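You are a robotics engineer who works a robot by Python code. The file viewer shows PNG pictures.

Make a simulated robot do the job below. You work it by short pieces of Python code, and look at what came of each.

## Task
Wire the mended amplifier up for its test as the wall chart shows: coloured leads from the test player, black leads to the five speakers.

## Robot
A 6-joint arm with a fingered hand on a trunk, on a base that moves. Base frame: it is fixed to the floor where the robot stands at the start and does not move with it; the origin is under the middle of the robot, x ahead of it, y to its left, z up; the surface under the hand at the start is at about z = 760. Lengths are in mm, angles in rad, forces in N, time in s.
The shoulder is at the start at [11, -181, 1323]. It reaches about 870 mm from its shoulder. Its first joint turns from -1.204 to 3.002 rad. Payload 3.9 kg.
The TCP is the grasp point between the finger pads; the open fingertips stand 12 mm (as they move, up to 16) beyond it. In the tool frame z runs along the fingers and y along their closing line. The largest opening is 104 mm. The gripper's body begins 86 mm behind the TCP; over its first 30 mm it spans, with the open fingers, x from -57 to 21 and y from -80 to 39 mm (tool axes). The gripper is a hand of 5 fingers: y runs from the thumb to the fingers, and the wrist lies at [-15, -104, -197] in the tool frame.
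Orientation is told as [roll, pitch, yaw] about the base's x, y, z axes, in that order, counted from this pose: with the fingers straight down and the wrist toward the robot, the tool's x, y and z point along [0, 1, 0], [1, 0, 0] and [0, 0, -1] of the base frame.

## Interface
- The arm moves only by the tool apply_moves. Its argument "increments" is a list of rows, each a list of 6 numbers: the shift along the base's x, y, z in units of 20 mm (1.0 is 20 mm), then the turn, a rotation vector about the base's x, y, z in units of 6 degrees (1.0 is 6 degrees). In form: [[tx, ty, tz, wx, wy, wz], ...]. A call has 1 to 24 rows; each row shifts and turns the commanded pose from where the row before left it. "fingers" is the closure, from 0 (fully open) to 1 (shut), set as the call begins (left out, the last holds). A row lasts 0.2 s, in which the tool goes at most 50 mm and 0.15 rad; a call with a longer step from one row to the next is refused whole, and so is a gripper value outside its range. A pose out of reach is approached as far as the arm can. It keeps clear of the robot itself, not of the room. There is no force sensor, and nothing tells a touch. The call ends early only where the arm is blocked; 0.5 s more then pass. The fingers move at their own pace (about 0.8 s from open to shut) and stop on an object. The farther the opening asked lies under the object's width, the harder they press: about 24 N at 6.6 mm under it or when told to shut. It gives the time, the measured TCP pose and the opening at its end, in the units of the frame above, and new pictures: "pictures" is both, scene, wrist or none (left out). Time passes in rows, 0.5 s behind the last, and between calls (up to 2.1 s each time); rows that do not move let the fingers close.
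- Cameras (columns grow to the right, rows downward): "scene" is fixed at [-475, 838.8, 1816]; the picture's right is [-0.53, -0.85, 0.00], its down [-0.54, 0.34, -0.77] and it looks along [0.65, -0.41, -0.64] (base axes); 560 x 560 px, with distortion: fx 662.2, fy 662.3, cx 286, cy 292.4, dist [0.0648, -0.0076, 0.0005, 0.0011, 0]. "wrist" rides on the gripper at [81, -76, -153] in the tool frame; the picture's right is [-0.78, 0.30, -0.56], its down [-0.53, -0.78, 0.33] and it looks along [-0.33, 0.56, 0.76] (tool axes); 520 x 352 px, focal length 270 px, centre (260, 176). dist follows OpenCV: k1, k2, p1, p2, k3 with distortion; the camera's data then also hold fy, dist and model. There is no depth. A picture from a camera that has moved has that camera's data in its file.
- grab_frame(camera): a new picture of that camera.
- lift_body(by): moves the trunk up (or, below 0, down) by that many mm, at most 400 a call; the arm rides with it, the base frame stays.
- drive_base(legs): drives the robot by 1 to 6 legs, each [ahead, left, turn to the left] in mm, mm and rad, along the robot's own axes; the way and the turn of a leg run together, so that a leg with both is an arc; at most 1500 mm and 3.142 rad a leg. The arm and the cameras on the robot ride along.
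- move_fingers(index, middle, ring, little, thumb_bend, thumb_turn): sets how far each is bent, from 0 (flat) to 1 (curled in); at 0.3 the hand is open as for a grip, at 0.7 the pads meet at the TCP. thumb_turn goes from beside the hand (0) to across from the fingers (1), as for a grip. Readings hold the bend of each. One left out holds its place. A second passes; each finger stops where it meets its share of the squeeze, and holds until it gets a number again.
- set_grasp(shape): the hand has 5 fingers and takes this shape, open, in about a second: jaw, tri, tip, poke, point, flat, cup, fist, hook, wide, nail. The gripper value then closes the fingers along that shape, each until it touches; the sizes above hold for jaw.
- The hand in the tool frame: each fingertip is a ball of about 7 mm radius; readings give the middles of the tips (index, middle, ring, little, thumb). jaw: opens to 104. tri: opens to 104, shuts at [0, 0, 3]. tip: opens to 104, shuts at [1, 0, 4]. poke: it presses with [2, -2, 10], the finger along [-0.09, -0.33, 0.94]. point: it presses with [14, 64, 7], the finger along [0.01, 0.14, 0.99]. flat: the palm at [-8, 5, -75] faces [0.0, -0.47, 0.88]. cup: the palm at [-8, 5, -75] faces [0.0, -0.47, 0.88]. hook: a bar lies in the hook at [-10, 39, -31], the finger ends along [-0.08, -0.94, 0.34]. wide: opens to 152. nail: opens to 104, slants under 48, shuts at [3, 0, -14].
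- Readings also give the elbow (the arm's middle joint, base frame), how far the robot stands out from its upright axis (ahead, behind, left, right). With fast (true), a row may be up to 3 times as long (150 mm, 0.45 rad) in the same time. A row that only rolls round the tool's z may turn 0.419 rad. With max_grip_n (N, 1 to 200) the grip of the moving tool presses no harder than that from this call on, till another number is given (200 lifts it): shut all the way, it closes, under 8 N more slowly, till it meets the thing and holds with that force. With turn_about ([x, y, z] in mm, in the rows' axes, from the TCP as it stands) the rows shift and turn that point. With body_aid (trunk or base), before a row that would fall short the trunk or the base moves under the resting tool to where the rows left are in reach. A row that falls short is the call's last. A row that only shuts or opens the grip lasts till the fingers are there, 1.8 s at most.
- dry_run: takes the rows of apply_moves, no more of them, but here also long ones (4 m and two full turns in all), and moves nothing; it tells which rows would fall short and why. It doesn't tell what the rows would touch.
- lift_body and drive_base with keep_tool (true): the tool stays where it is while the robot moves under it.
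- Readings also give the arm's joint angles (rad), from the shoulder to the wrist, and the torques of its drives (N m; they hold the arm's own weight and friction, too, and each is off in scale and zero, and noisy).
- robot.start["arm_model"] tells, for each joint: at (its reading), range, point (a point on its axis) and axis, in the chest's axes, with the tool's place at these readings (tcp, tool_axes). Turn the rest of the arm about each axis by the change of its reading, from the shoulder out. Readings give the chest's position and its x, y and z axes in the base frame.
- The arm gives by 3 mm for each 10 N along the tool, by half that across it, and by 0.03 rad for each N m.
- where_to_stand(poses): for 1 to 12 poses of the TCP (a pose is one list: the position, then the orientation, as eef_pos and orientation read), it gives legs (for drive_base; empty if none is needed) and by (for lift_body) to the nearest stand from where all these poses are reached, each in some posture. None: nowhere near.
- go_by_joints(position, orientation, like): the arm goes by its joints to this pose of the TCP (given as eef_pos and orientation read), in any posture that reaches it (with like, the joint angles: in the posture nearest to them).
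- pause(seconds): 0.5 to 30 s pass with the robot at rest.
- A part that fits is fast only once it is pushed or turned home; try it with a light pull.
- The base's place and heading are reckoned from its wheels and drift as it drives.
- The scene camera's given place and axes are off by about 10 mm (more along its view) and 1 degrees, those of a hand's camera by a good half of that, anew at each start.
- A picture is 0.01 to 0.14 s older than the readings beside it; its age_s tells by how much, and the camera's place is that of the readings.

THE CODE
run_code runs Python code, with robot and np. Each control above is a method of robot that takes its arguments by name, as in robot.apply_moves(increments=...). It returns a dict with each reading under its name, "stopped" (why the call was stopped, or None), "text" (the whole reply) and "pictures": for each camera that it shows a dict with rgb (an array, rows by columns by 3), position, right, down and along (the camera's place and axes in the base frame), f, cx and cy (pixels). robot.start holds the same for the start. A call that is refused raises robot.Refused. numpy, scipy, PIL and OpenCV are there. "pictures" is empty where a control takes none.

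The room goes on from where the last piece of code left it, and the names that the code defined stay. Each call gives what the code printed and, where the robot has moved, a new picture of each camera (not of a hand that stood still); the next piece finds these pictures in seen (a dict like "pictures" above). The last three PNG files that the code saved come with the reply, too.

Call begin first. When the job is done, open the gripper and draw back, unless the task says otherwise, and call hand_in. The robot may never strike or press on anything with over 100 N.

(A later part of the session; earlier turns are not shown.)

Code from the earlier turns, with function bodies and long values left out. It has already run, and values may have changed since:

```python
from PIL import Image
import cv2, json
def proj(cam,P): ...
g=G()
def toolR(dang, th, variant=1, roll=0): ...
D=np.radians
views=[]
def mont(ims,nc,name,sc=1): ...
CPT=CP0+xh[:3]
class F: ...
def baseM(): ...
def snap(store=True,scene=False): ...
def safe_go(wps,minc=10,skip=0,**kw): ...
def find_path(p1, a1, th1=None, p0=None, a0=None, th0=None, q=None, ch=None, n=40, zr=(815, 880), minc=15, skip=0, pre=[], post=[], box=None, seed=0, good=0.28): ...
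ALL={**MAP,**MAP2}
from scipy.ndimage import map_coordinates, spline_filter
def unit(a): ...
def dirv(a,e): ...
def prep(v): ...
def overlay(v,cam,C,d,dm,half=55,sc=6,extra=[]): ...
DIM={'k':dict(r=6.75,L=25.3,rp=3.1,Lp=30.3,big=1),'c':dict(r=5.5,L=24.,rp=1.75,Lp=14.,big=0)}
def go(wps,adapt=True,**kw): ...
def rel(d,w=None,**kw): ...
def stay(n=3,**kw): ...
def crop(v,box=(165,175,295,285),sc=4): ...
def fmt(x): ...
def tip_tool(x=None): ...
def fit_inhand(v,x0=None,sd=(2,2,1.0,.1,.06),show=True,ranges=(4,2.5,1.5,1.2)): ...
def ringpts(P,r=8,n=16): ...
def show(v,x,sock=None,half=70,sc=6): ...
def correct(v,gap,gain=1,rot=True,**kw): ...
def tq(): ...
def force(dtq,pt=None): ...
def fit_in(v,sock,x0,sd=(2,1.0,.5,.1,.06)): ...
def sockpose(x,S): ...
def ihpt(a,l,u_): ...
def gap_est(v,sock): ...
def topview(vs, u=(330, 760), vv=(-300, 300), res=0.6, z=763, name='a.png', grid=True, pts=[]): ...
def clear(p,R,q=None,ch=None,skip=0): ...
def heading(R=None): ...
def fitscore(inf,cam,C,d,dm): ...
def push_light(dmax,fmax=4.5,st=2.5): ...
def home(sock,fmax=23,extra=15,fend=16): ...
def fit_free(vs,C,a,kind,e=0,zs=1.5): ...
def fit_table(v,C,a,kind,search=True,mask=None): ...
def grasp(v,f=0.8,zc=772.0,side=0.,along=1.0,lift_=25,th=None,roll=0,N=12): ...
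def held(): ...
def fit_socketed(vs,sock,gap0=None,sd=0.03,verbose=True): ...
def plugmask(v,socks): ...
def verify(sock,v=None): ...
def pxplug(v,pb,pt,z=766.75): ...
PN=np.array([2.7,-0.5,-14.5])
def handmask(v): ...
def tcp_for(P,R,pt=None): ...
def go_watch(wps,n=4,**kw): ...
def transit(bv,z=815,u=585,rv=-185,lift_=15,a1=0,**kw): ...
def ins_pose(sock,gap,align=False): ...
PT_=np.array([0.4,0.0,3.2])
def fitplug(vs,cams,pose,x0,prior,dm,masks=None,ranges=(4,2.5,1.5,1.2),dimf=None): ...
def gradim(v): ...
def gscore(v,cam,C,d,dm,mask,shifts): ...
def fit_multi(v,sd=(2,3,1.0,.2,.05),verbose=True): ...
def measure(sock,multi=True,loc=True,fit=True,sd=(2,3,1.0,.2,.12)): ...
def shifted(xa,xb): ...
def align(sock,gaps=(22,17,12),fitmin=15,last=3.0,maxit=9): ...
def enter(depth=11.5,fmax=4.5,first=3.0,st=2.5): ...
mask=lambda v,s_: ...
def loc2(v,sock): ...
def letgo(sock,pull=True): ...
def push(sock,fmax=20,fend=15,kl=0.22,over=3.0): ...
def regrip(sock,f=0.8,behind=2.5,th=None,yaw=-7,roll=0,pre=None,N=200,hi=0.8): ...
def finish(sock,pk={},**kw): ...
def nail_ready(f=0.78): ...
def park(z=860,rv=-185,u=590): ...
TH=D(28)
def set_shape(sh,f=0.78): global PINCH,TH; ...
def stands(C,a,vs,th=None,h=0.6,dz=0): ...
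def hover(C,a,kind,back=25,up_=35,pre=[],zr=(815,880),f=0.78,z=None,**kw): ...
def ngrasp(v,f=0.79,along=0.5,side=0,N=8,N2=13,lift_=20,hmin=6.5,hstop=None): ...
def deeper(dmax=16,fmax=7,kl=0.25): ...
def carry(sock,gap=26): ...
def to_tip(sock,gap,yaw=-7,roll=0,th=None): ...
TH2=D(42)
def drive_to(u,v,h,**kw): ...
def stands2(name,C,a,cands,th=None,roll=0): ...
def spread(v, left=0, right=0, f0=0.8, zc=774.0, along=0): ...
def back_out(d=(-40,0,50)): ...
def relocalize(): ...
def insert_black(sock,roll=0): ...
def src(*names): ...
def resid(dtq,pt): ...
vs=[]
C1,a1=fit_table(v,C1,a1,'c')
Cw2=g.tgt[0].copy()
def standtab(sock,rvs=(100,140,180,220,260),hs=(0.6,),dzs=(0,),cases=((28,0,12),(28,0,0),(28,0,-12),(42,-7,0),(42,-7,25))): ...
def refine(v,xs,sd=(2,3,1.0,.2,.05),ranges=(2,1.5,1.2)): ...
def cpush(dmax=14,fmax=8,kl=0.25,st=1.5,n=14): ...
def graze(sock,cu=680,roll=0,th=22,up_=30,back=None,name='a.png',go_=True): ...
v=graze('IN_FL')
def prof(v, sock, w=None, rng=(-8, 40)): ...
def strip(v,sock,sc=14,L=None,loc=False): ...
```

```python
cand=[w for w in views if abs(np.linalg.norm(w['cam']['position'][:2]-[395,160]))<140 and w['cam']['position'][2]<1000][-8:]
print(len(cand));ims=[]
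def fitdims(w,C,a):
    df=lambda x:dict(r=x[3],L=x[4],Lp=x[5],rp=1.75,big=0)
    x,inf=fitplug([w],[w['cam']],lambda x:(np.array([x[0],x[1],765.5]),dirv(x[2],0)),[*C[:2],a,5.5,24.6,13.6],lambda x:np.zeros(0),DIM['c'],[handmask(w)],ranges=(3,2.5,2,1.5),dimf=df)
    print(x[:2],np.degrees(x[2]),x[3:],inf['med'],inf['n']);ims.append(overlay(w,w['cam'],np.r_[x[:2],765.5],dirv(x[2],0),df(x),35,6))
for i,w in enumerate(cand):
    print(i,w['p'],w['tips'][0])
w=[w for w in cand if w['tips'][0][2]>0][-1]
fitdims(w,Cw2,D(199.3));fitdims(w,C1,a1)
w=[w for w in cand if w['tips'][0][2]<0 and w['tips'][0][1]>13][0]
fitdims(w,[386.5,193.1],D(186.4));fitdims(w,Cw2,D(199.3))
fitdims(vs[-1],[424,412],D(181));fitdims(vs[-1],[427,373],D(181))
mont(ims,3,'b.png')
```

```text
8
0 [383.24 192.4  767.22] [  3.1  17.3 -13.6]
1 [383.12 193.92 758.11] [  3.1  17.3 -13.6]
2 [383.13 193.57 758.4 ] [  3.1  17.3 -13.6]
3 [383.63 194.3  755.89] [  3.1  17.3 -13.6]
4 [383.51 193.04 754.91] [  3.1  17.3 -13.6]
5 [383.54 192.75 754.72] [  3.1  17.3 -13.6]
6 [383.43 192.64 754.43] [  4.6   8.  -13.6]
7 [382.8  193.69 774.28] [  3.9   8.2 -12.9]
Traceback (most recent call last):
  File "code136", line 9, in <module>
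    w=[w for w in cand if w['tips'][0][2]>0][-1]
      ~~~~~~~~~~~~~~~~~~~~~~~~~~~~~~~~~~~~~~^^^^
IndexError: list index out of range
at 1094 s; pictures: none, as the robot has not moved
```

```python
cand=[w for w in views if abs(np.linalg.norm(w['cam']['position'][:2]-[395,160]))<140 and w['cam']['position'][2]<1000][-10:]
print([(w['p'].round(0),w['tips'][0][2]) for w in cand[:4]])
fitdims(cand[0],Cw2,D(199.3));fitdims(cand[0],C1,a1)
fitdims(cand[2],[386.9,192.6],D(186.4));fitdims(cand[2],Cw2,D(199.3))
fitdims(vs[-1],[424,412],D(181));fitdims(vs[-1],[427,373],D(181))
mont(ims,3,'b.png')
```

```text
[(array([428., 146., 804.]), np.float64(3.3)), (array([401., 199., 786.]), np.float64(-13.9)), (array([383., 192., 767.]), np.float64(-13.6)), (array([383., 194., 758.]), np.float64(-13.6))]
[403.29 138.74] 199.38407426195522 [ 5.47 25.15 13.84] 0.12296723457057675 52
[391.21 173.21] 190.45465719984438 [ 5.45 24.4  10.94] 0.1251996034203609 58
[385.35 192.43] 187.4296951350569 [ 5.53 20.82 13.47] 0.10235891248087148 38
[403.23 138.09] 199.6533646365415 [ 5.53 25.5  12.87] 0.2185534491126053 58
[424.71 410.85] 183.93836560786505 [ 5.34 25.67 12.34] 0.08208678661387792 55
[426.98 372.88] 183.51905161710525 [ 5.34 25.65 11.8 ] 0.05911291715522389 56
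at 1094 s; pictures: b.png
```

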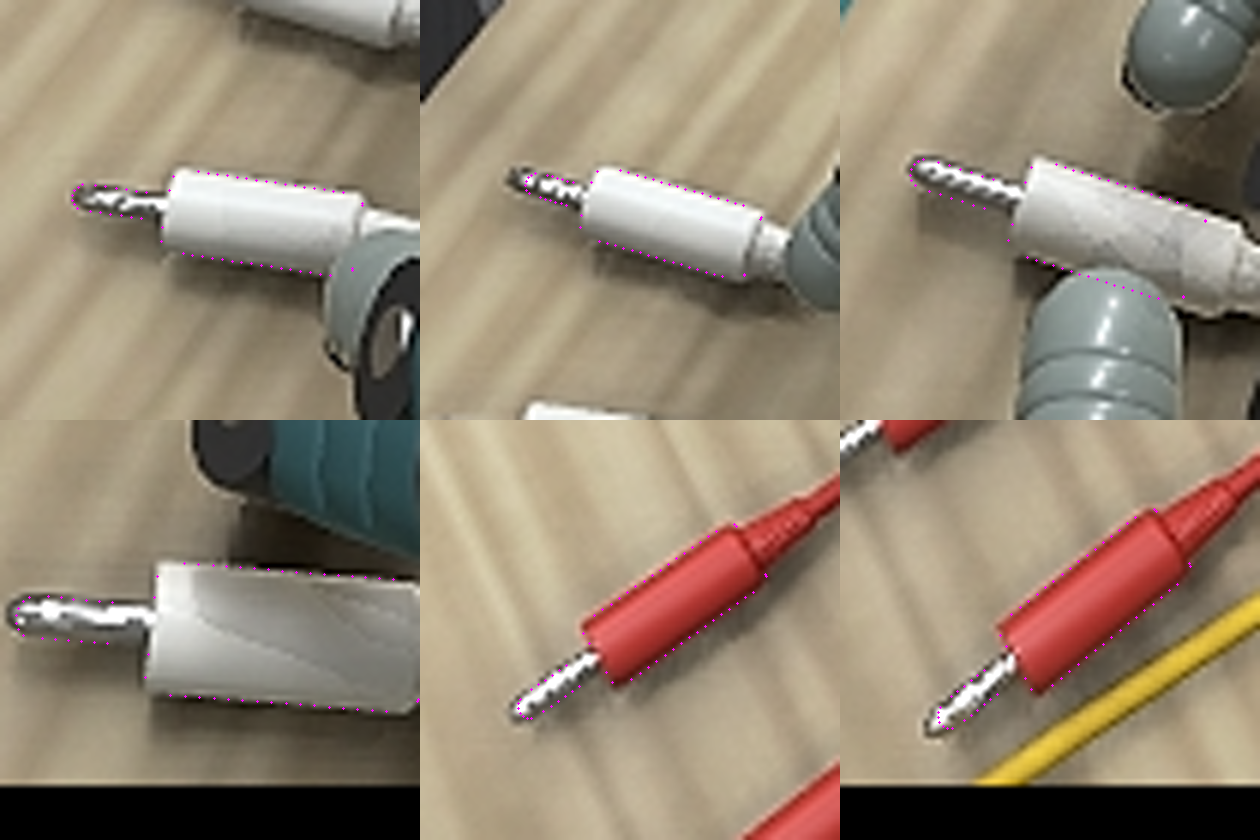

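```python
DIM['c']['L']=25.3;g.dm=DIM['c']
def pre_pose(sock,gap,yaw=-7,roll=0,th=None):
    R=toolR(D(yaw),TH2 if th is None else th,1,roll);p=ALL[sock]-[gap+g.dm['L']/2+3+14,0,-14]-R@PT_
    safe_go([(p+[-15,0,15],R),(p,R)],skip=2,minc=2,step=12,hold=2)
pre_pose('IN_FL',0);va=snap();verify('IN_FL',va)
x=finish('IN_FL',pk=dict(fend=18,fmax=21),N=24,behind=4)
vb=snap()
mont([strip(va,'IN_FL',L=25.3,loc=True),strip(vb,'IN_FL',L=25.3,loc=True)],2,'b.png')
```

```text
rings 8 res 0.53 dev [-0.04 -0.83 -0.15]
gap 0.5 yaw -0.4 pitch 0.2 [ 0.   -0.01 -0.19] score 31 next best 24 at 4.2
 GAP IN_FL 0.56 [-0.49  0.29] [ 0.    0.03 -0.02]
gap 0.6 yaw -0.4 pitch 1.1 [-0.    0.12  0.22] score 68 next best 48 at 3.8
 before closing, error [-0.65 -0.47  0.16]
 regrip sep 18.7 [ 1.3  9.4  4.2  0.  -9.3  3.2] [ 1.08 -1.67  2.33]
  push adv:moved/F 4:1.5/5N 6:0.8/10N 8:1.2/13N 10:2.9/13N 12:5.1/15N 14:6.6/18N lat [0.99 1.22] F [-18.37   0.94   4.01] [ 1.1  9.5  4.  -4.1 -7.8  2.3]
  pull [ 3.51 -2.46  0.56]
 rings 8 res 0.50 dev [-0.18 -0.08  0.04]
gap 0.3 yaw -0.6 pitch 0.3 [ 0.   -0.02 -0.11] score 39 next best 26 at 5.0
 GAP IN_FL 0.33 [-0.59  0.28] [ 0.    0.01 -0.01]
DONE IN_FL
at 1113 s; pictures: scene, wrist, c.png, b.png
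```

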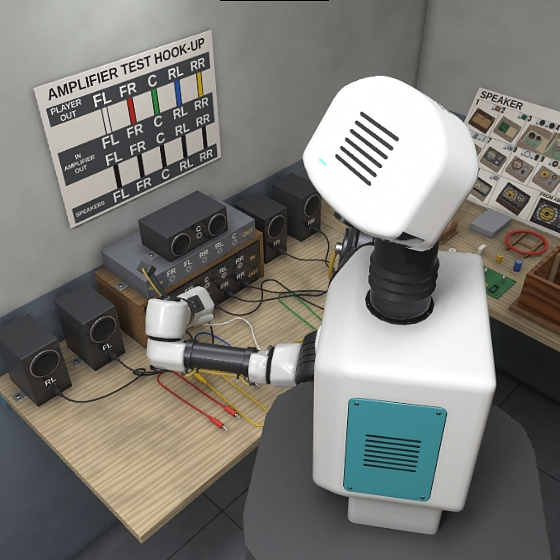

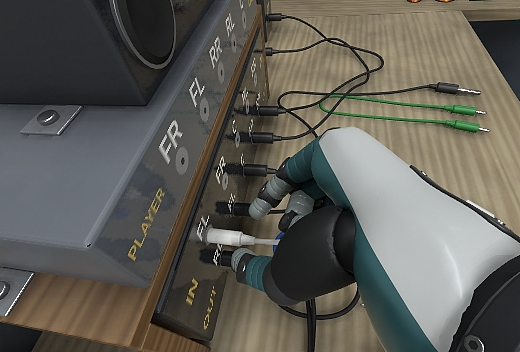

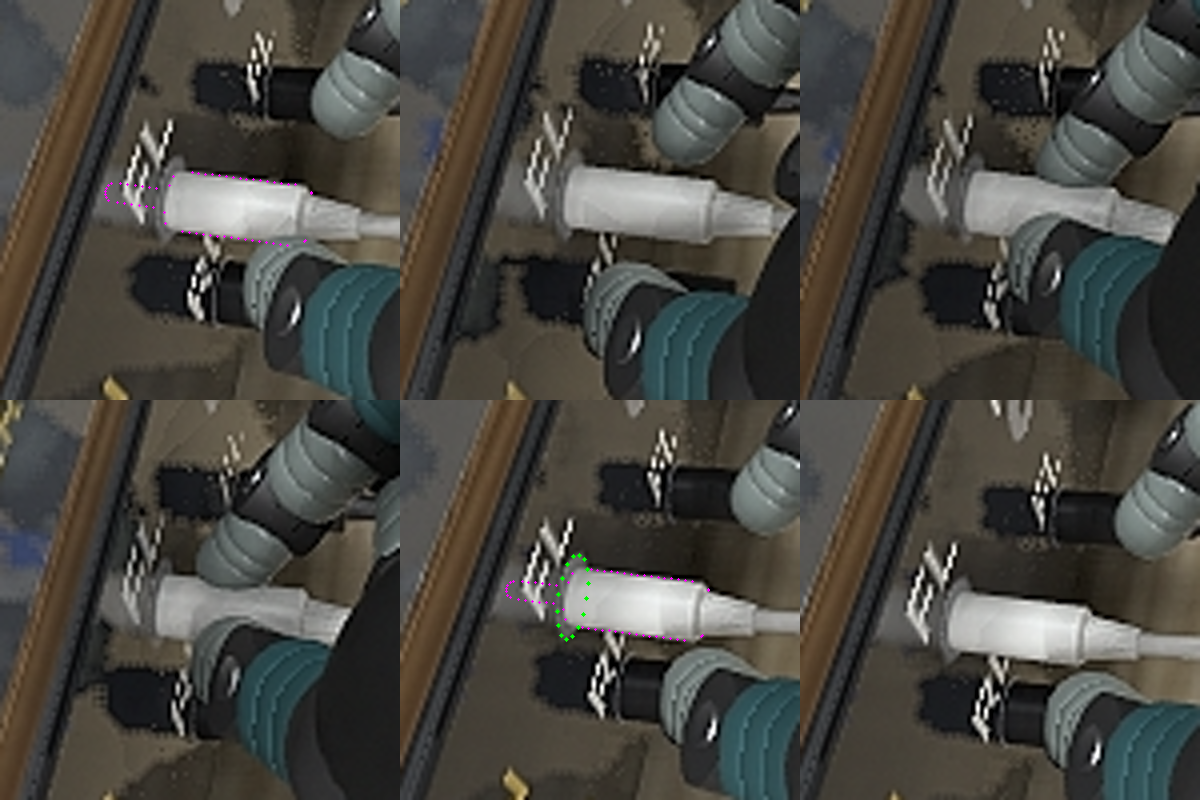

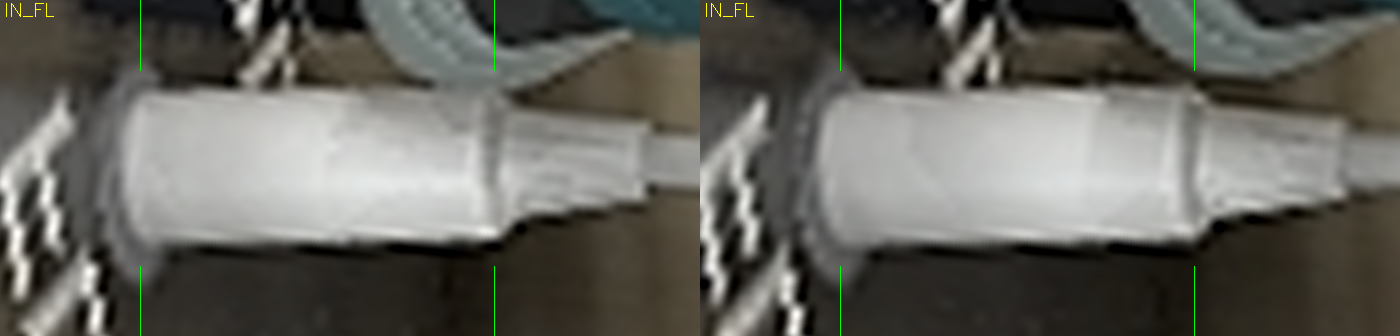

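```python
back_out((-60,0,40))
v=hover((427,373),D(183.6),'c',f=0.8)
```

```text
path q 0.28 (19.6, 14, 2) [array([558., 372., 880.]), array([571., 349., 866.]), array([490., 402., 841.]), array([454., 375., 829.]), array([454., 375., 804.])]
table fit [427.32 371.73] 183.2 deg score 39.1
at 1122 s; pictures: scene, wrist, a.png
```

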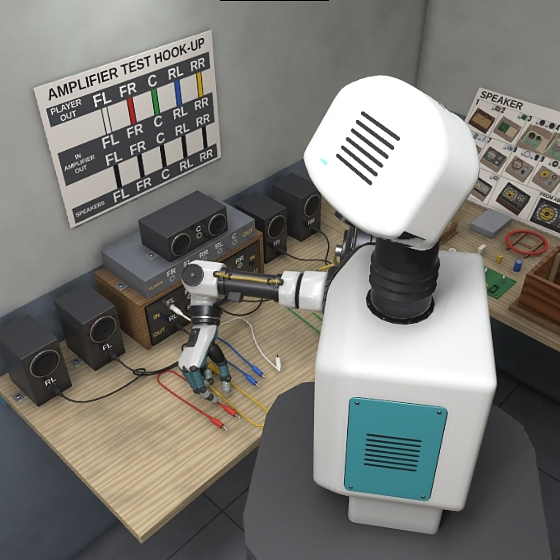

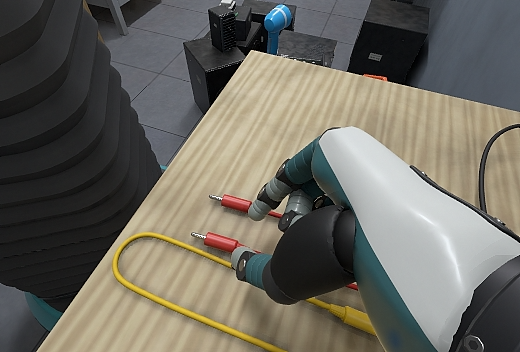

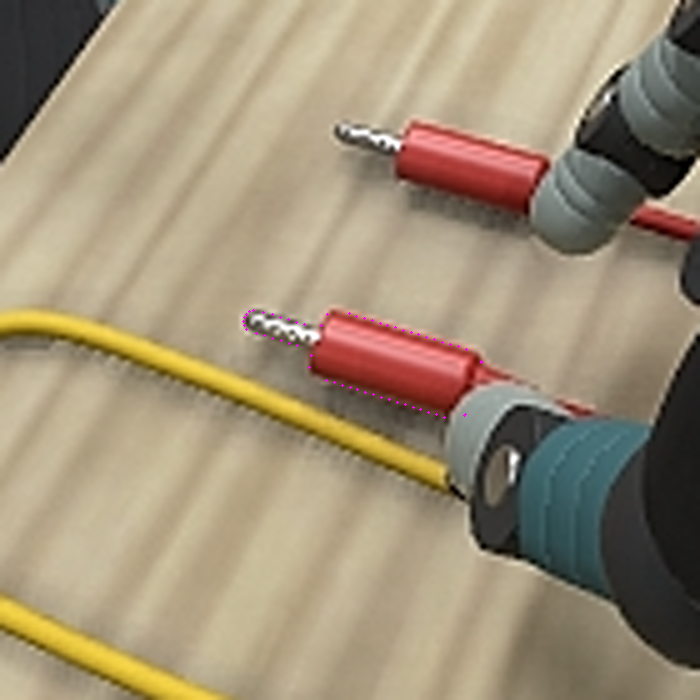

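```python
C1,a1=pxplug(v,(236,204),(209,197),765.5);C1,a1=fit_table(v,C1,a1,'c')
a=g.tgt[1];C2_=g.tgt[0].copy();y=-dirv(a+np.pi/2,0)
spread(v,left=29)
set_shape('nail')
v=hover(C1+y*(58.5-(C1-C2_)@y),a1-D(4),'c',back=30)
v=ngrasp(v,f=0.8)
```

```text
[425.01 408.89 765.5 ] 184.65156549113303
table fit [424.99 409.66] 183.5 deg score 37.9
 spread tips [  0.3  31.6   3.4  -1.1 -31.9   2.9]
path q 0.45 (33.3, 6, 5) [array([440., 408., 821.]), array([449., 430., 811.]), array([449., 430., 786.])]
table fit [424.73 428.57] 175.5 deg score 44.1
table fit [424.81 428.29] 175.4 deg score 24.9
 down 11.8/11.9/-0.4N 10.6/10.8/-0.5N 9.5/8.9/0.7N 8.2/8.6/4.0N
 shut [  4.2   7.  -13.8   3.1 -12.9 -16.2]
 on bench C [-3.29  1.   10.89] yaw 0.0 pitch -0.1 pinch [-3.82  2.95 14.96]
 lifted [  5.    8.5 -13.6   3.  -12.2 -16.4]
multi score 20.6 C [-3.52  2.22 10.86] yaw 1.9 pitch -0.1
at 1142 s; pictures: scene, wrist, a.png, b.png
```

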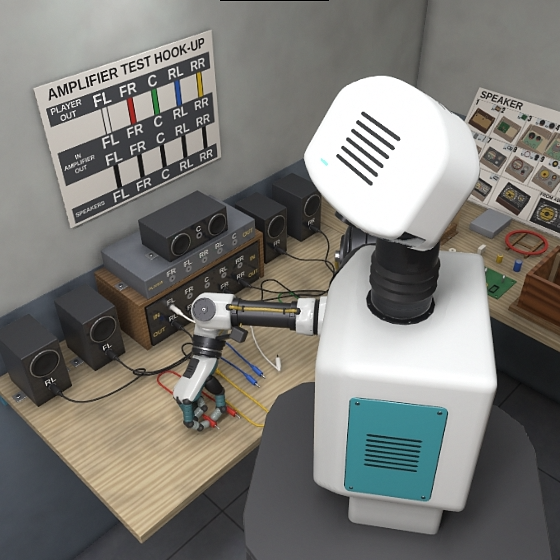

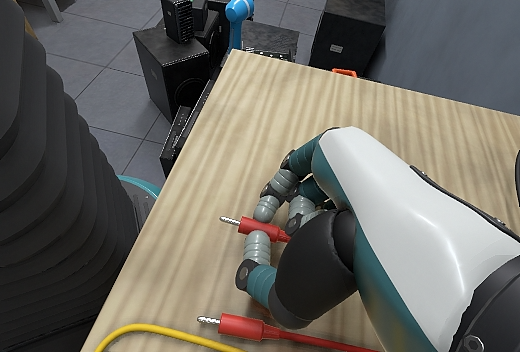

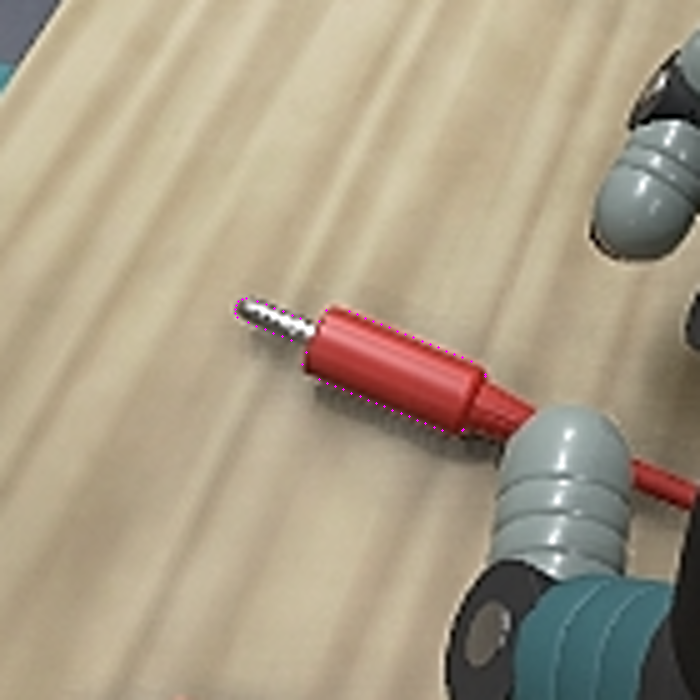

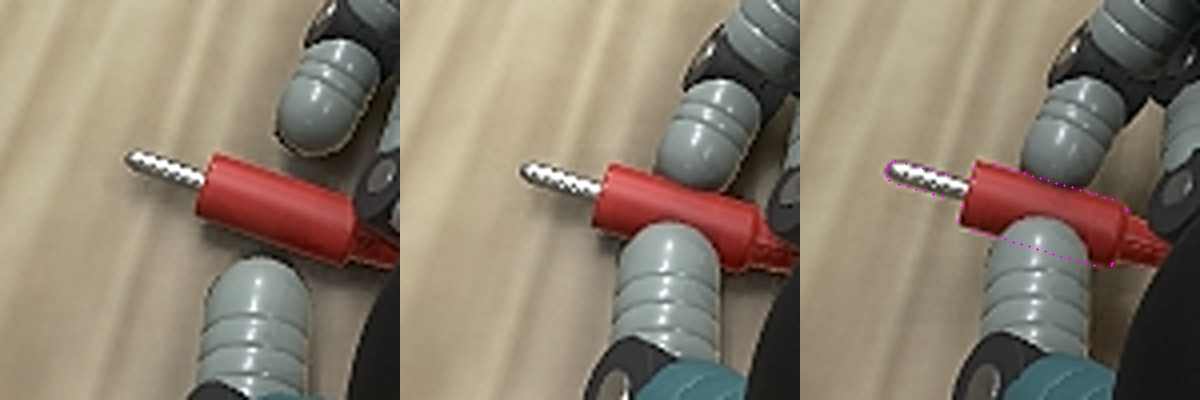

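```python
safe_go([(np.array([400,505,785.]),g.cR)],skip=2,step=15)
transit(None,u=570,rv=430-baseM()[1],z=850)
safe_go([(np.array([575,305,855.]),g.cR)],skip=2,step=15);held()
drive_to(15,428,0.6);held()
```

```text
path q -0.00 (47.1, 6, 5) [array([400., 505., 800.]), array([457., 480., 817.]), array([513., 455., 833.]), array([570., 430., 850.])]
Traceback (most recent call last):
  File "code141", line 2, in <module>
    transit(None,u=570,rv=430-baseM()[1],z=850)
    ~~~~~~~^^^^^^^^^^^^^^^^^^^^^^^^^^^^^^^^^^^^
  File "code65", line 16, in transit
    b=baseM();wps=find_path([u,b[1]+rv,z],a1,pre=[(g.cp+[0,0,lift_],g.cR)] if lift_ else [],skip=2,minc=12,zr=(795,max(850,z+20)),**kw);go_watch(wps)
                  ~~~~~~~~~^^^^^^^^^^^^^^^^^^^^^^^^^^^^^^^^^^^^^^^^^^^^^^^^^^^^^^^^^^^^^^^^^^^^^^^^^^^^^^^^^^^^^^^^^^^^^^^^^^^^^^^^^^^^
  File "code26", line 34, in find_path
    if best[3]<0.05 or best[4][0]<minc-8: raise RuntimeError('poor path')
                                          ^^^^^^^^^^^^^^^^^^^^^^^^^^^^^^^
RuntimeError: poor path
at 1144 s; pictures: scene, wrist
```

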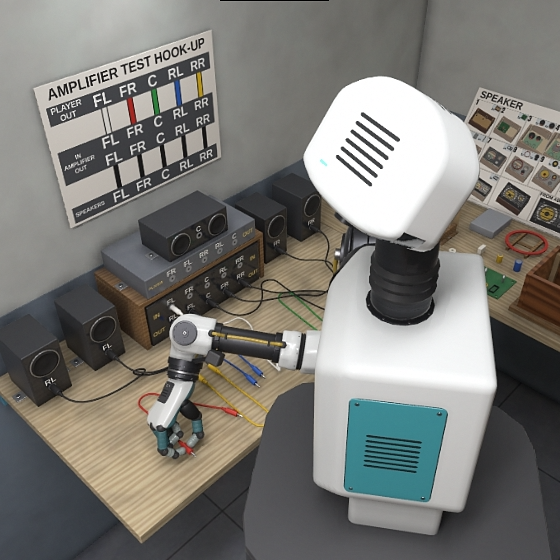

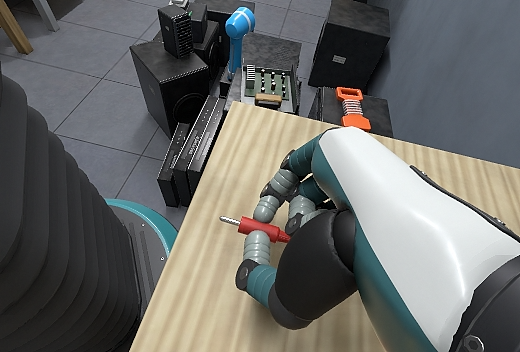

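```python
transit(None,u=570,rv=-135,z=855)
safe_go([(np.array([580,305,855.]),g.cR)],skip=2,step=15);held()
drive_to(15,428,0.6);held()
```

```text
path q 0.21 (47.1, 6, 5) [array([400., 505., 800.]), array([457., 452., 818.]), array([513., 399., 837.]), array([570., 346., 855.])]
    [416. 490. 805.] 160 [  5.    8.5 -13.6   3.  -12.2 -16.4] 4.7
    [435. 471. 811.] 138 [  3.9   8.6 -14.    2.4 -13.1 -14.9] 4.6
    [457. 452. 818.] 117 [  3.9   8.6 -14.    2.4 -13.1 -14.9] 4.6
    [478. 433. 825.] 96 [  3.9   8.6 -14.    2.4 -13.1 -14.9] 4.6
    [497. 414. 832.] 74 [  3.9   8.6 -14.    2.4 -13.1 -14.9] 4.6
    [519. 396. 838.] 53 [  3.9   8.6 -14.    2.4 -13.1 -14.9] 4.6
    [540. 376. 844.] 32 [  3.9   8.6 -14.    2.4 -13.1 -14.9] 4.6
    [561. 356. 852.] 11 [  3.9   8.6 -14.    2.4 -13.1 -14.9] 4.5
    [570. 347. 854.] 0 [  3.9   8.6 -14.    2.4 -13.1 -14.9] 4.5
base [ 12.69 428.28   0.6 ] tcp [581.88 251.89 854.83]
at 1159 s; pictures: scene, wrist, c.png
```

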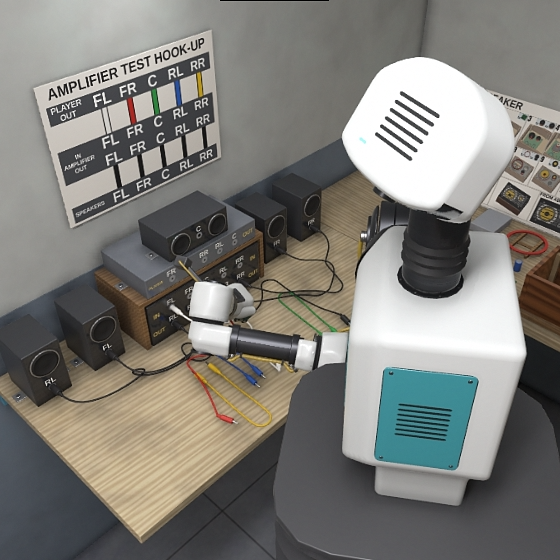

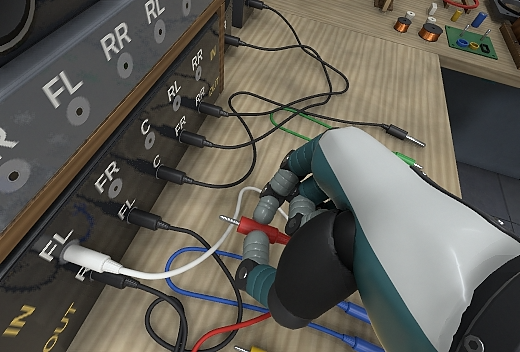

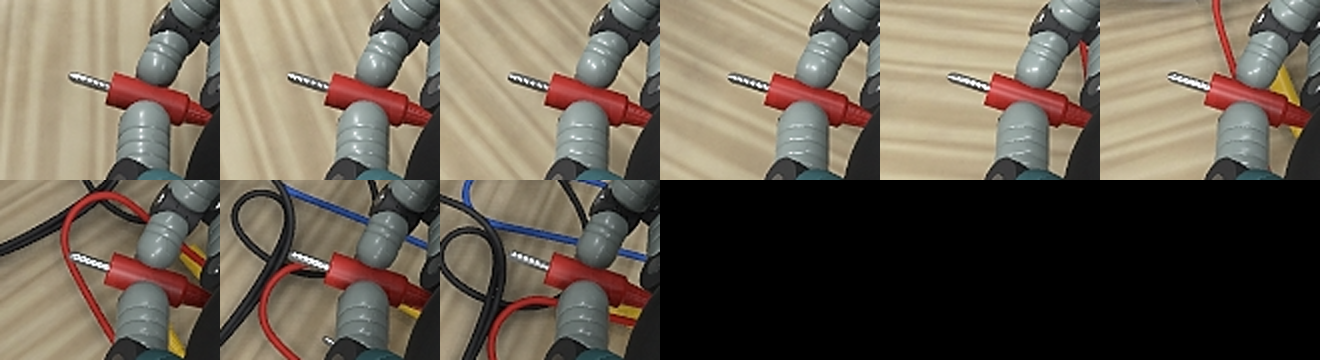

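```python
def approach_c(sock,roll):
    g.roll=D(roll);held();g.ih0[4]=D(0.8)
    safe_go([(ALL[sock]+[-85,0,2]-toolR(0,TH,1,g.roll)@PN,toolR(0,TH,1,g.roll))],skip=2,step=15,hold=1,minc=3)
    v=relocalize();g.ih=fit_multi(v)
    carry(sock,30);v=align(sock,gaps=(27,21,15),fitmin=8)
    print(clear(g.cp+[13,0,0],g.cR,g.q,None,2),'cam at depth 10',(g.cp+[13,0,0]+g.cR@CPT).round(0));return v
v=approach_c('IN_FR',15)
```

```text
loc 6 rings shift [-0.53  0.29] -0.06 deg res 0.13 view dev [-0.    0.    0.49] vs cmd [-0.03  0.44  0.33] [-0.05 -0.1   0.04]
multi score 25.2 C [-2.67  2.75 10.89] yaw -2.5 pitch 0.9
C [-3.12  3.06 10.88] yaw 0.5 pitch 0.7 tipz 11.2 sc 16 | rings 7 0.28 tip-sock [-31.4    1.99  -0.12] dir 3.1 0.4
C [-3.11  3.24 10.91] yaw 1.7 pitch 0.9 tipz 11.3 sc 17 | rings 5 0.28 tip-sock [-31.12   1.26   0.66] dir 1.2 0.6
C [-3.29  2.89 10.86] yaw -1.0 pitch 0.6 tipz 11.2 sc 20 | rings 3 0.07 tip-sock [-20.97  -1.37  -0.77] dir -1.4 -0.4
 plug shifted in hand
C [-3.27  2.94 10.88] yaw -0.7 pitch 0.7 tipz 11.2 sc 20 | rings 2 0.05 tip-sock [-15.05   0.2    0.68] dir -1.1 -0.2
 last check: shift 0.1 px score 25
(-3.4, 10, 2) cam at depth 10 [ 677.  274. 1017.]
at 1170 s; pictures: scene, wrist, a.png
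```

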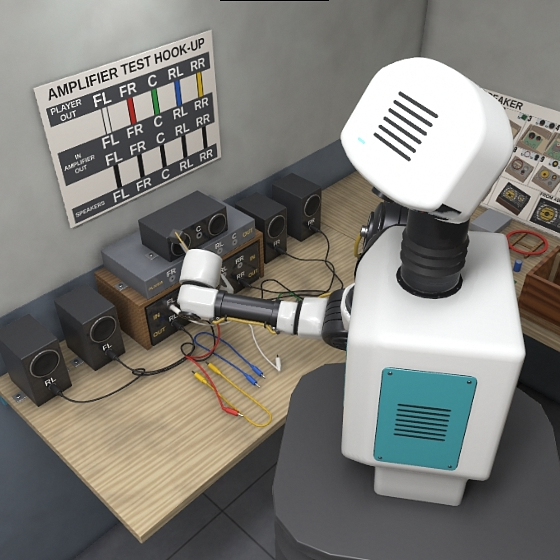

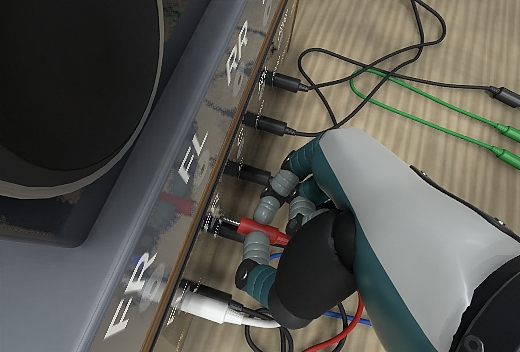

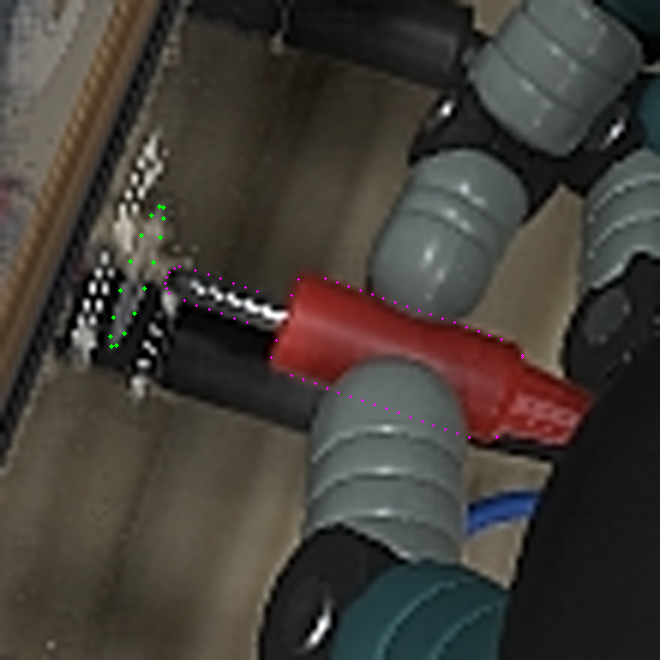

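```python
def enter_c(dmax=9):
    f=enter(depth=3,first=1.5,st=1.5,fmax=5)
    cpush(dmax=dmax,fmax=7.5,kl=0.2)
    d=tq()-g.T0;print({n:round(resid(d,pt)[1],1) for n,pt in (('tip',tip_tool()),('knuckle',np.array([5,45,-40.])),('cam',CPT))})
    g.real=g.dep+min(0,g.f[0])/2.2;print('depth about %.1f'%g.real)
enter_c()
```

```text
depth 1.5 F [ 0.03  0.02 -0.29] p-cmd [ 0.08 -0.47 -0.81]
 depth 3.0 F [-0.92 -0.11 -0.56] p-cmd [-0.49 -0.08  0.69]
 cpush 4.5:4.4/2.9N 6.0:4.8/3.0N 7.5:5.2/4.7N 9.0:6.6/3.1N 10.5:8.7/7.0N 12.0:8.7/5.9N lat [ 0.02 -0.42] F [-5.91  0.23 -0.59] [  5.2   8.8 -13.1   1.1 -11.5 -15.3]
{'tip': np.float64(2.5), 'knuckle': np.float64(4.8), 'cam': np.float64(6.3)}
depth about 9.3
at 1174 s; pictures: scene, wrist, b.png
```

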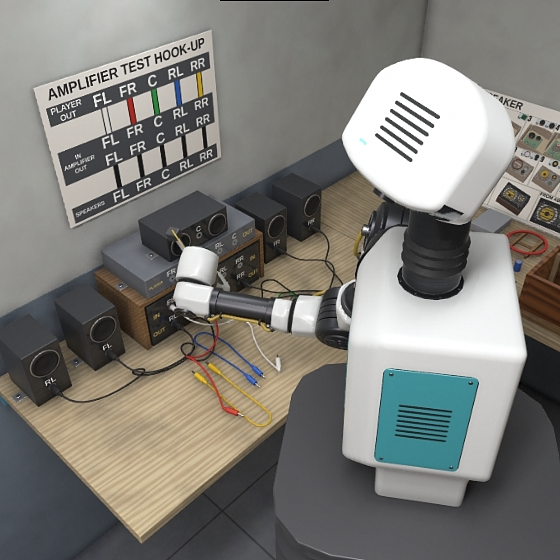

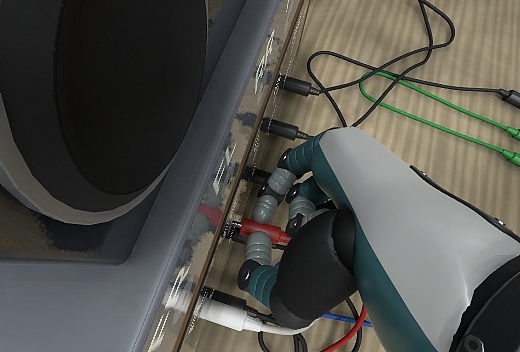

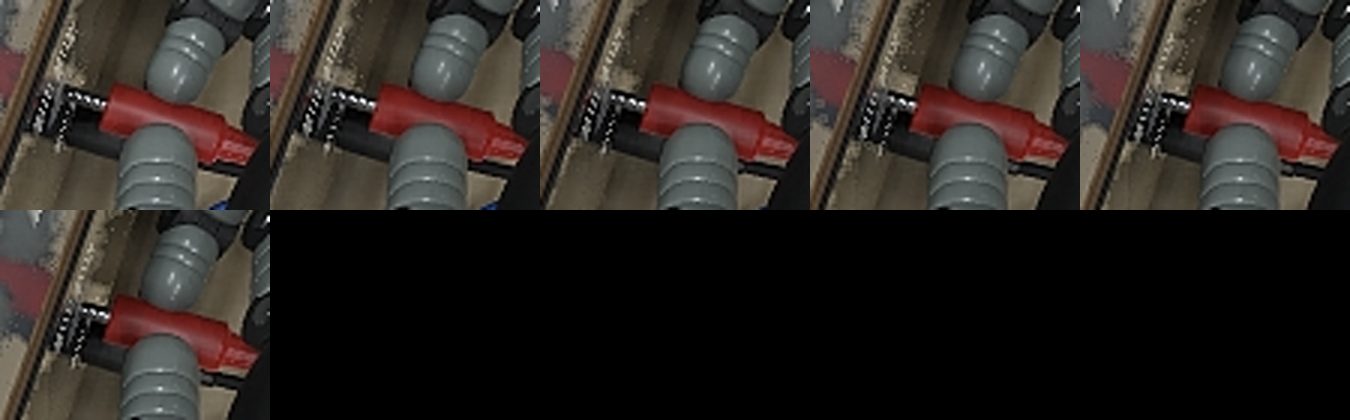

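```python
cpush(dmax=10.5,fmax=8,kl=0.2,n=2)
def rest_c(sock,yaw=-7,roll=0,th=None):
    rel([min(0,g.f[0]+0.7)/2.3,0,0],tol=10)
    to_tip(sock,5,yaw=yaw,roll=roll,th=th)
    return finish(sock,pk=dict(fend=17,fmax=21),N=22,behind=4,yaw=yaw,roll=roll,th=th)
x=rest_c('IN_FR')
```

```text
cpush 13.5:9.7/7.5N 15.0:11.0/9.0N lat [ 0.17 -0.18] F [-9.01  0.97  0.24] [  5.2   8.8 -13.1   1.1 -11.5 -15.3]
gap 5.9 yaw 0.1 pitch 0.5 [ 0.   -0.04 -0.2 ] score 60 next best 55 at 3.8
 before closing, error [0.69 0.2  0.  ]
 regrip sep 18.8 [  1.3   8.6   4.7   0.5 -10.2   1.7] [ 2.31 -1.53 -0.97]
  push adv:moved/F 4:1.8/6N 6:1.8/8N 8:2.2/11N 10:4.0/15N 12:8.0/10N 14:8.3/14N 16:8.5/16N 18:8.9/18N lat [0.84 1.61] F [-17.56   0.24   0.06] [ 1.3  8.6  4.7 -1.8 -9.5  2.3]
  pull [-0.13 -0.27 -2.97]
 rings 8 res 0.29 dev [ 1.44 -0.27 -0.1 ]
gap 0.0 yaw -0.4 pitch 0.2 [ 0.    0.04 -0.11] score 31 next best 25 at 3.2
 GAP IN_FR 0.04 [-0.56  0.3 ] [ 0.    0.04 -0.02]
DONE IN_FR
at 1204 s; pictures: scene, wrist, b.png, c.png
```

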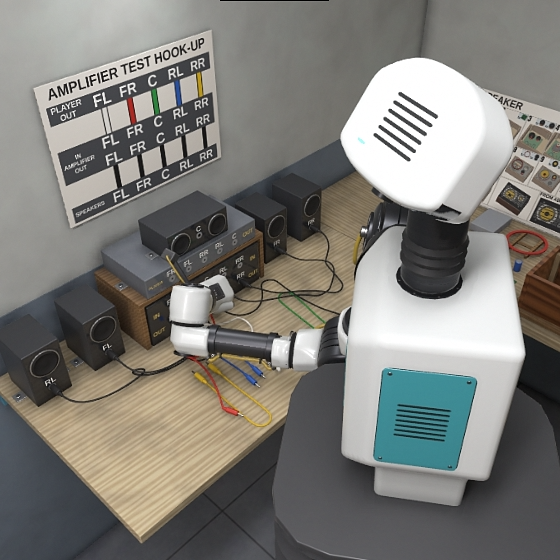

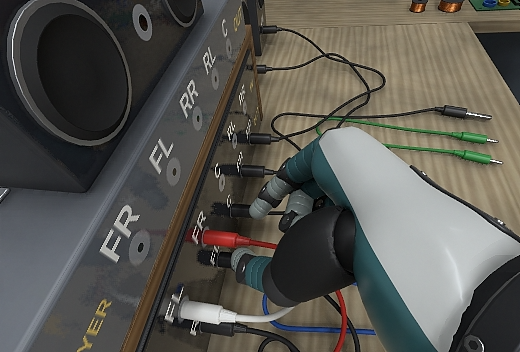

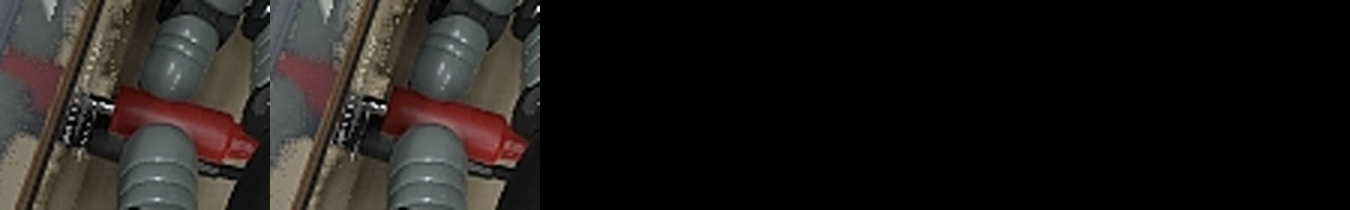

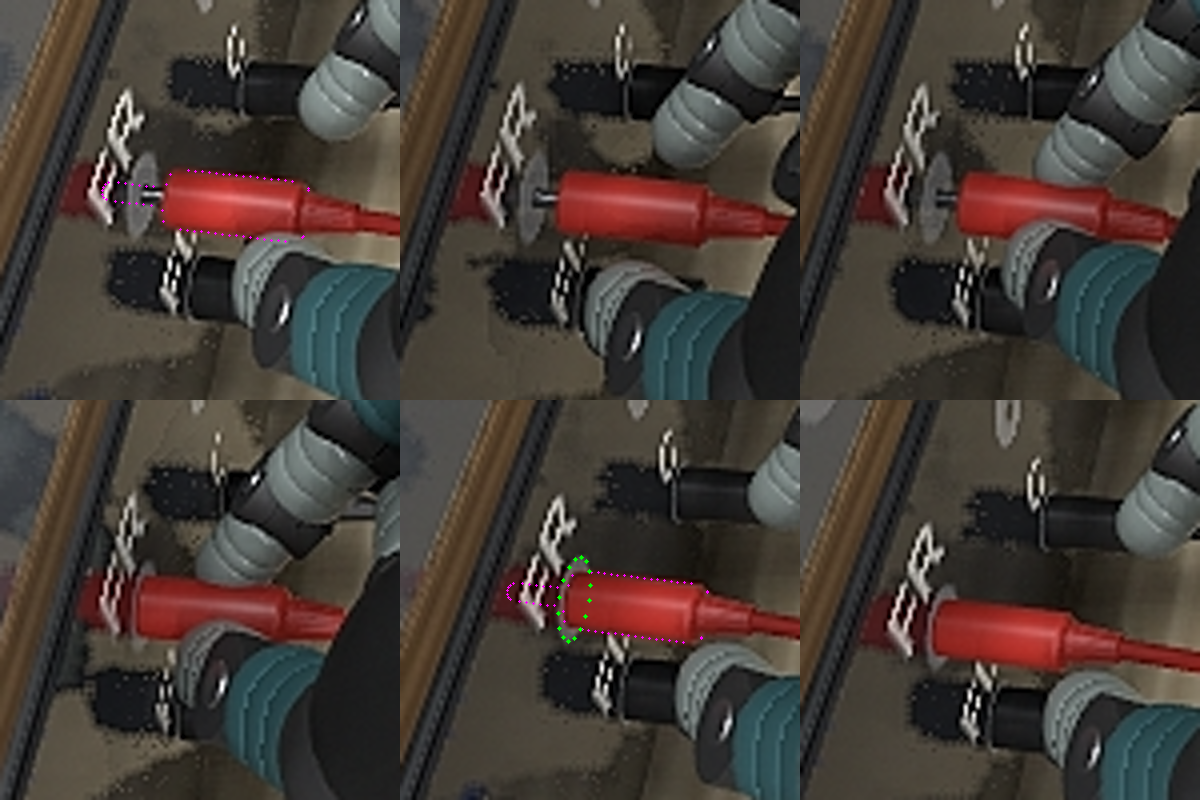

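```python
back_out((-65,0,45))
wps=find_path([480,baseM()[1]-110,860],D(165),zr=(850,890));go(wps)
drive_to(15,190,0.6);stay(1);va=snap()
v=hover((421,50),D(168),'c',f=0.8)
topview([va,v],u=(330,720),vv=(-100,320),res=0.5,name='b.png');
```

```text
path q 0.29 (62.9, 13, 2) [array([550., 355., 889.]), array([516., 377., 890.]), array([480., 319., 860.])]
base [ 19.04 190.7    0.6 ] tcp [484.05  82.19 860.93]
path q 0.57 (46.9, 6, 5) [array([466.,  63., 845.]), array([448.,  45., 829.]), array([448.,  45., 804.])]
table fit [421.53  51.63] 167.6 deg score 33.4
at 1217 s; pictures: scene, wrist, a.png, b.png
```

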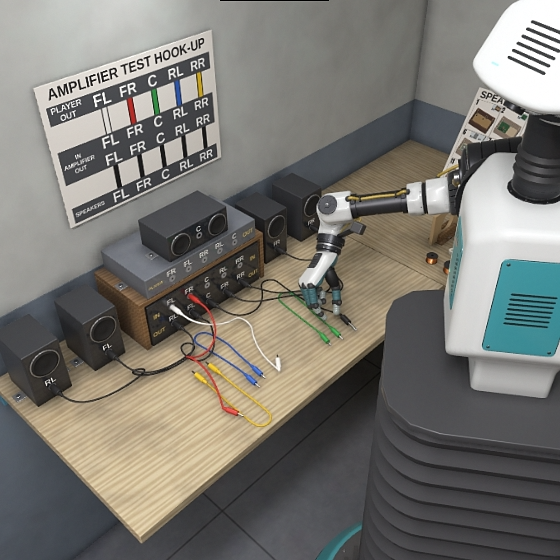

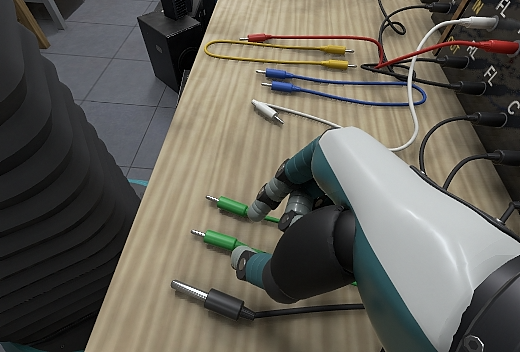

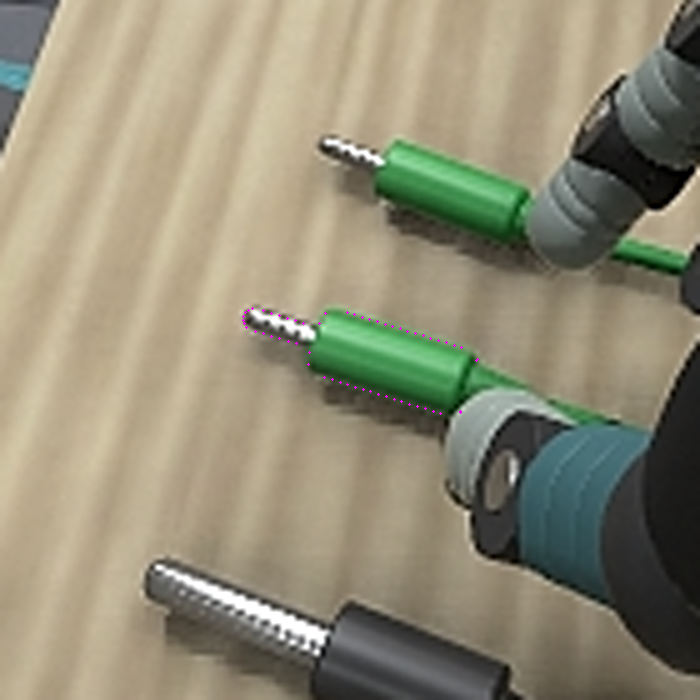

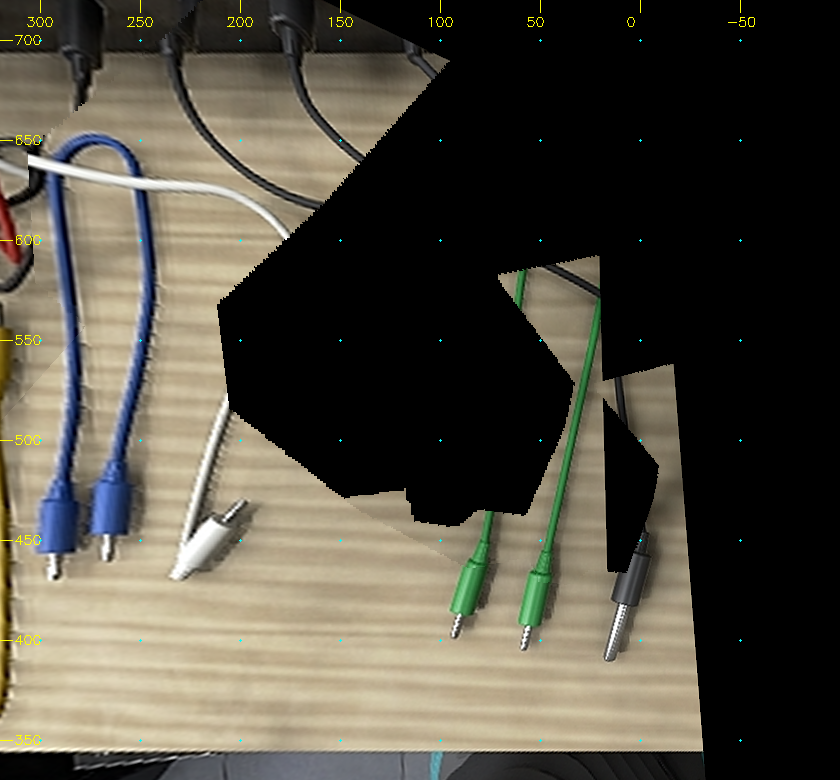

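```python
C1,a1=pxplug(v,(233,206),(206,196),765.5);C1,a1=fit_table(v,C1,a1,'c')
a=g.tgt[1];C2_=g.tgt[0].copy();y=-dirv(a+np.pi/2,0)
spread(v,left=29)
set_shape('nail')
v=hover(C1+y*(57.5-(C1-C2_)@y),a1-D(6),'c',back=30)
v=ngrasp(v,f=0.8)
```

```text
[427.78  84.17 765.5 ] 163.11150714680616
table fit [427.09  83.94] 163.1 deg score 34.9
 spread tips [ -0.2  32.2   3.7   0.1 -35.4   2.9]
path q 0.57 (33.3, 6, 5) [array([441.,  82., 820.]), array([456.,  99., 811.]), array([456.,  99., 786.])]
table fit [434.92 108.42] 160.4 deg score 31.7
table fit [434.4  107.92] 161.1 deg score 24.1
 down 11.0/11.3/1.1N 9.9/9.7/0.6N 8.6/9.7/1.9N 7.4/8.2/4.2N
 shut [  3.9   7.3 -13.4   3.4 -15.3 -17.1]
 on bench C [-4.4   1.   11.54] yaw 0.0 pitch 0.1 pinch [-3.94  4.   15.18]
 lifted [  3.6   6.5 -13.2   1.8 -13.1 -15. ]
multi score 19.3 C [-3.67  3.63 11.49] yaw 2.7 pitch -0.1
at 1238 s; pictures: scene, wrist, a.png, b.png
```

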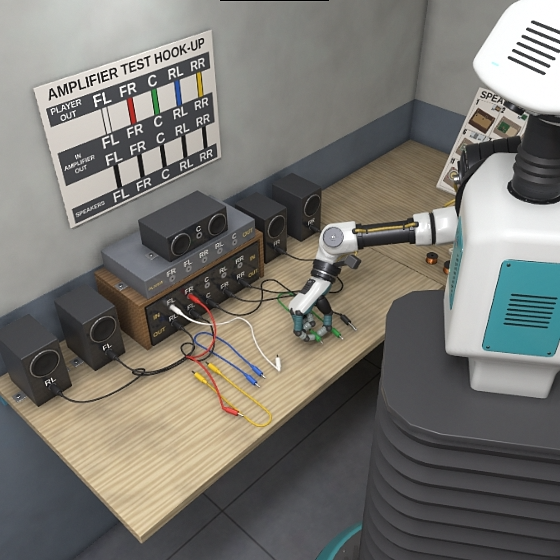

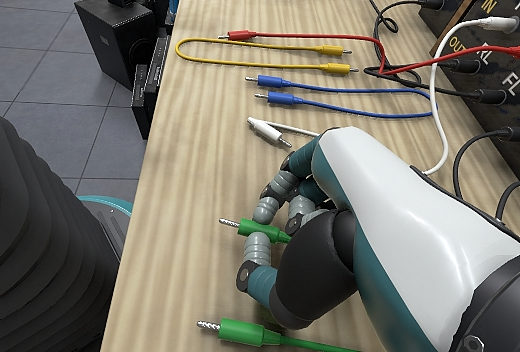

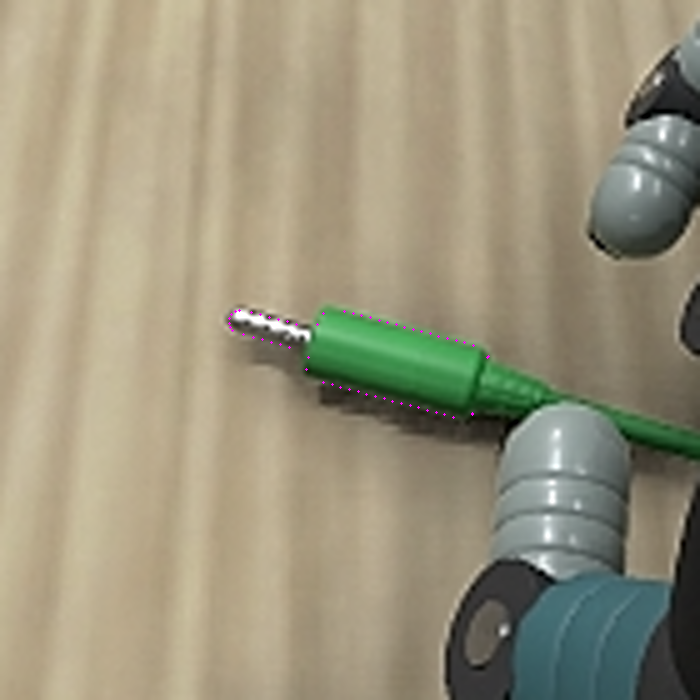

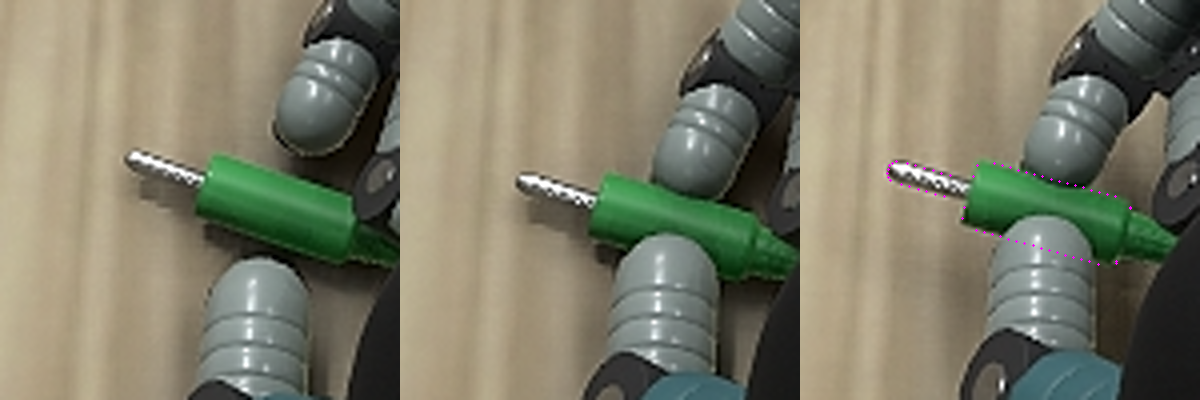

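```python
safe_go([(np.array([420,130,795.]),g.cR),(np.array([382,180,800.]),toolR(D(150),TH))],skip=2,step=15);held()
drive_to(15,300,0.6,keep_tool=True)
def scene(box=(130,240,400,450),sc=4,name='a.png'):
    s=robot.grab_frame(camera='scene')['pictures']['scene']['rgb'];x0,y0,x1,y1=box
    Image.fromarray(s[y0:y1,x0:x1]).resize(((x1-x0)*sc,(y1-y0)*sc),Image.BICUBIC).save(name)
scene()
```

```text
base [ 13.95 297.65   0.6 ] tcp [382.76 182.19 797.73]
at 1243 s; pictures: scene, wrist, a.png
```

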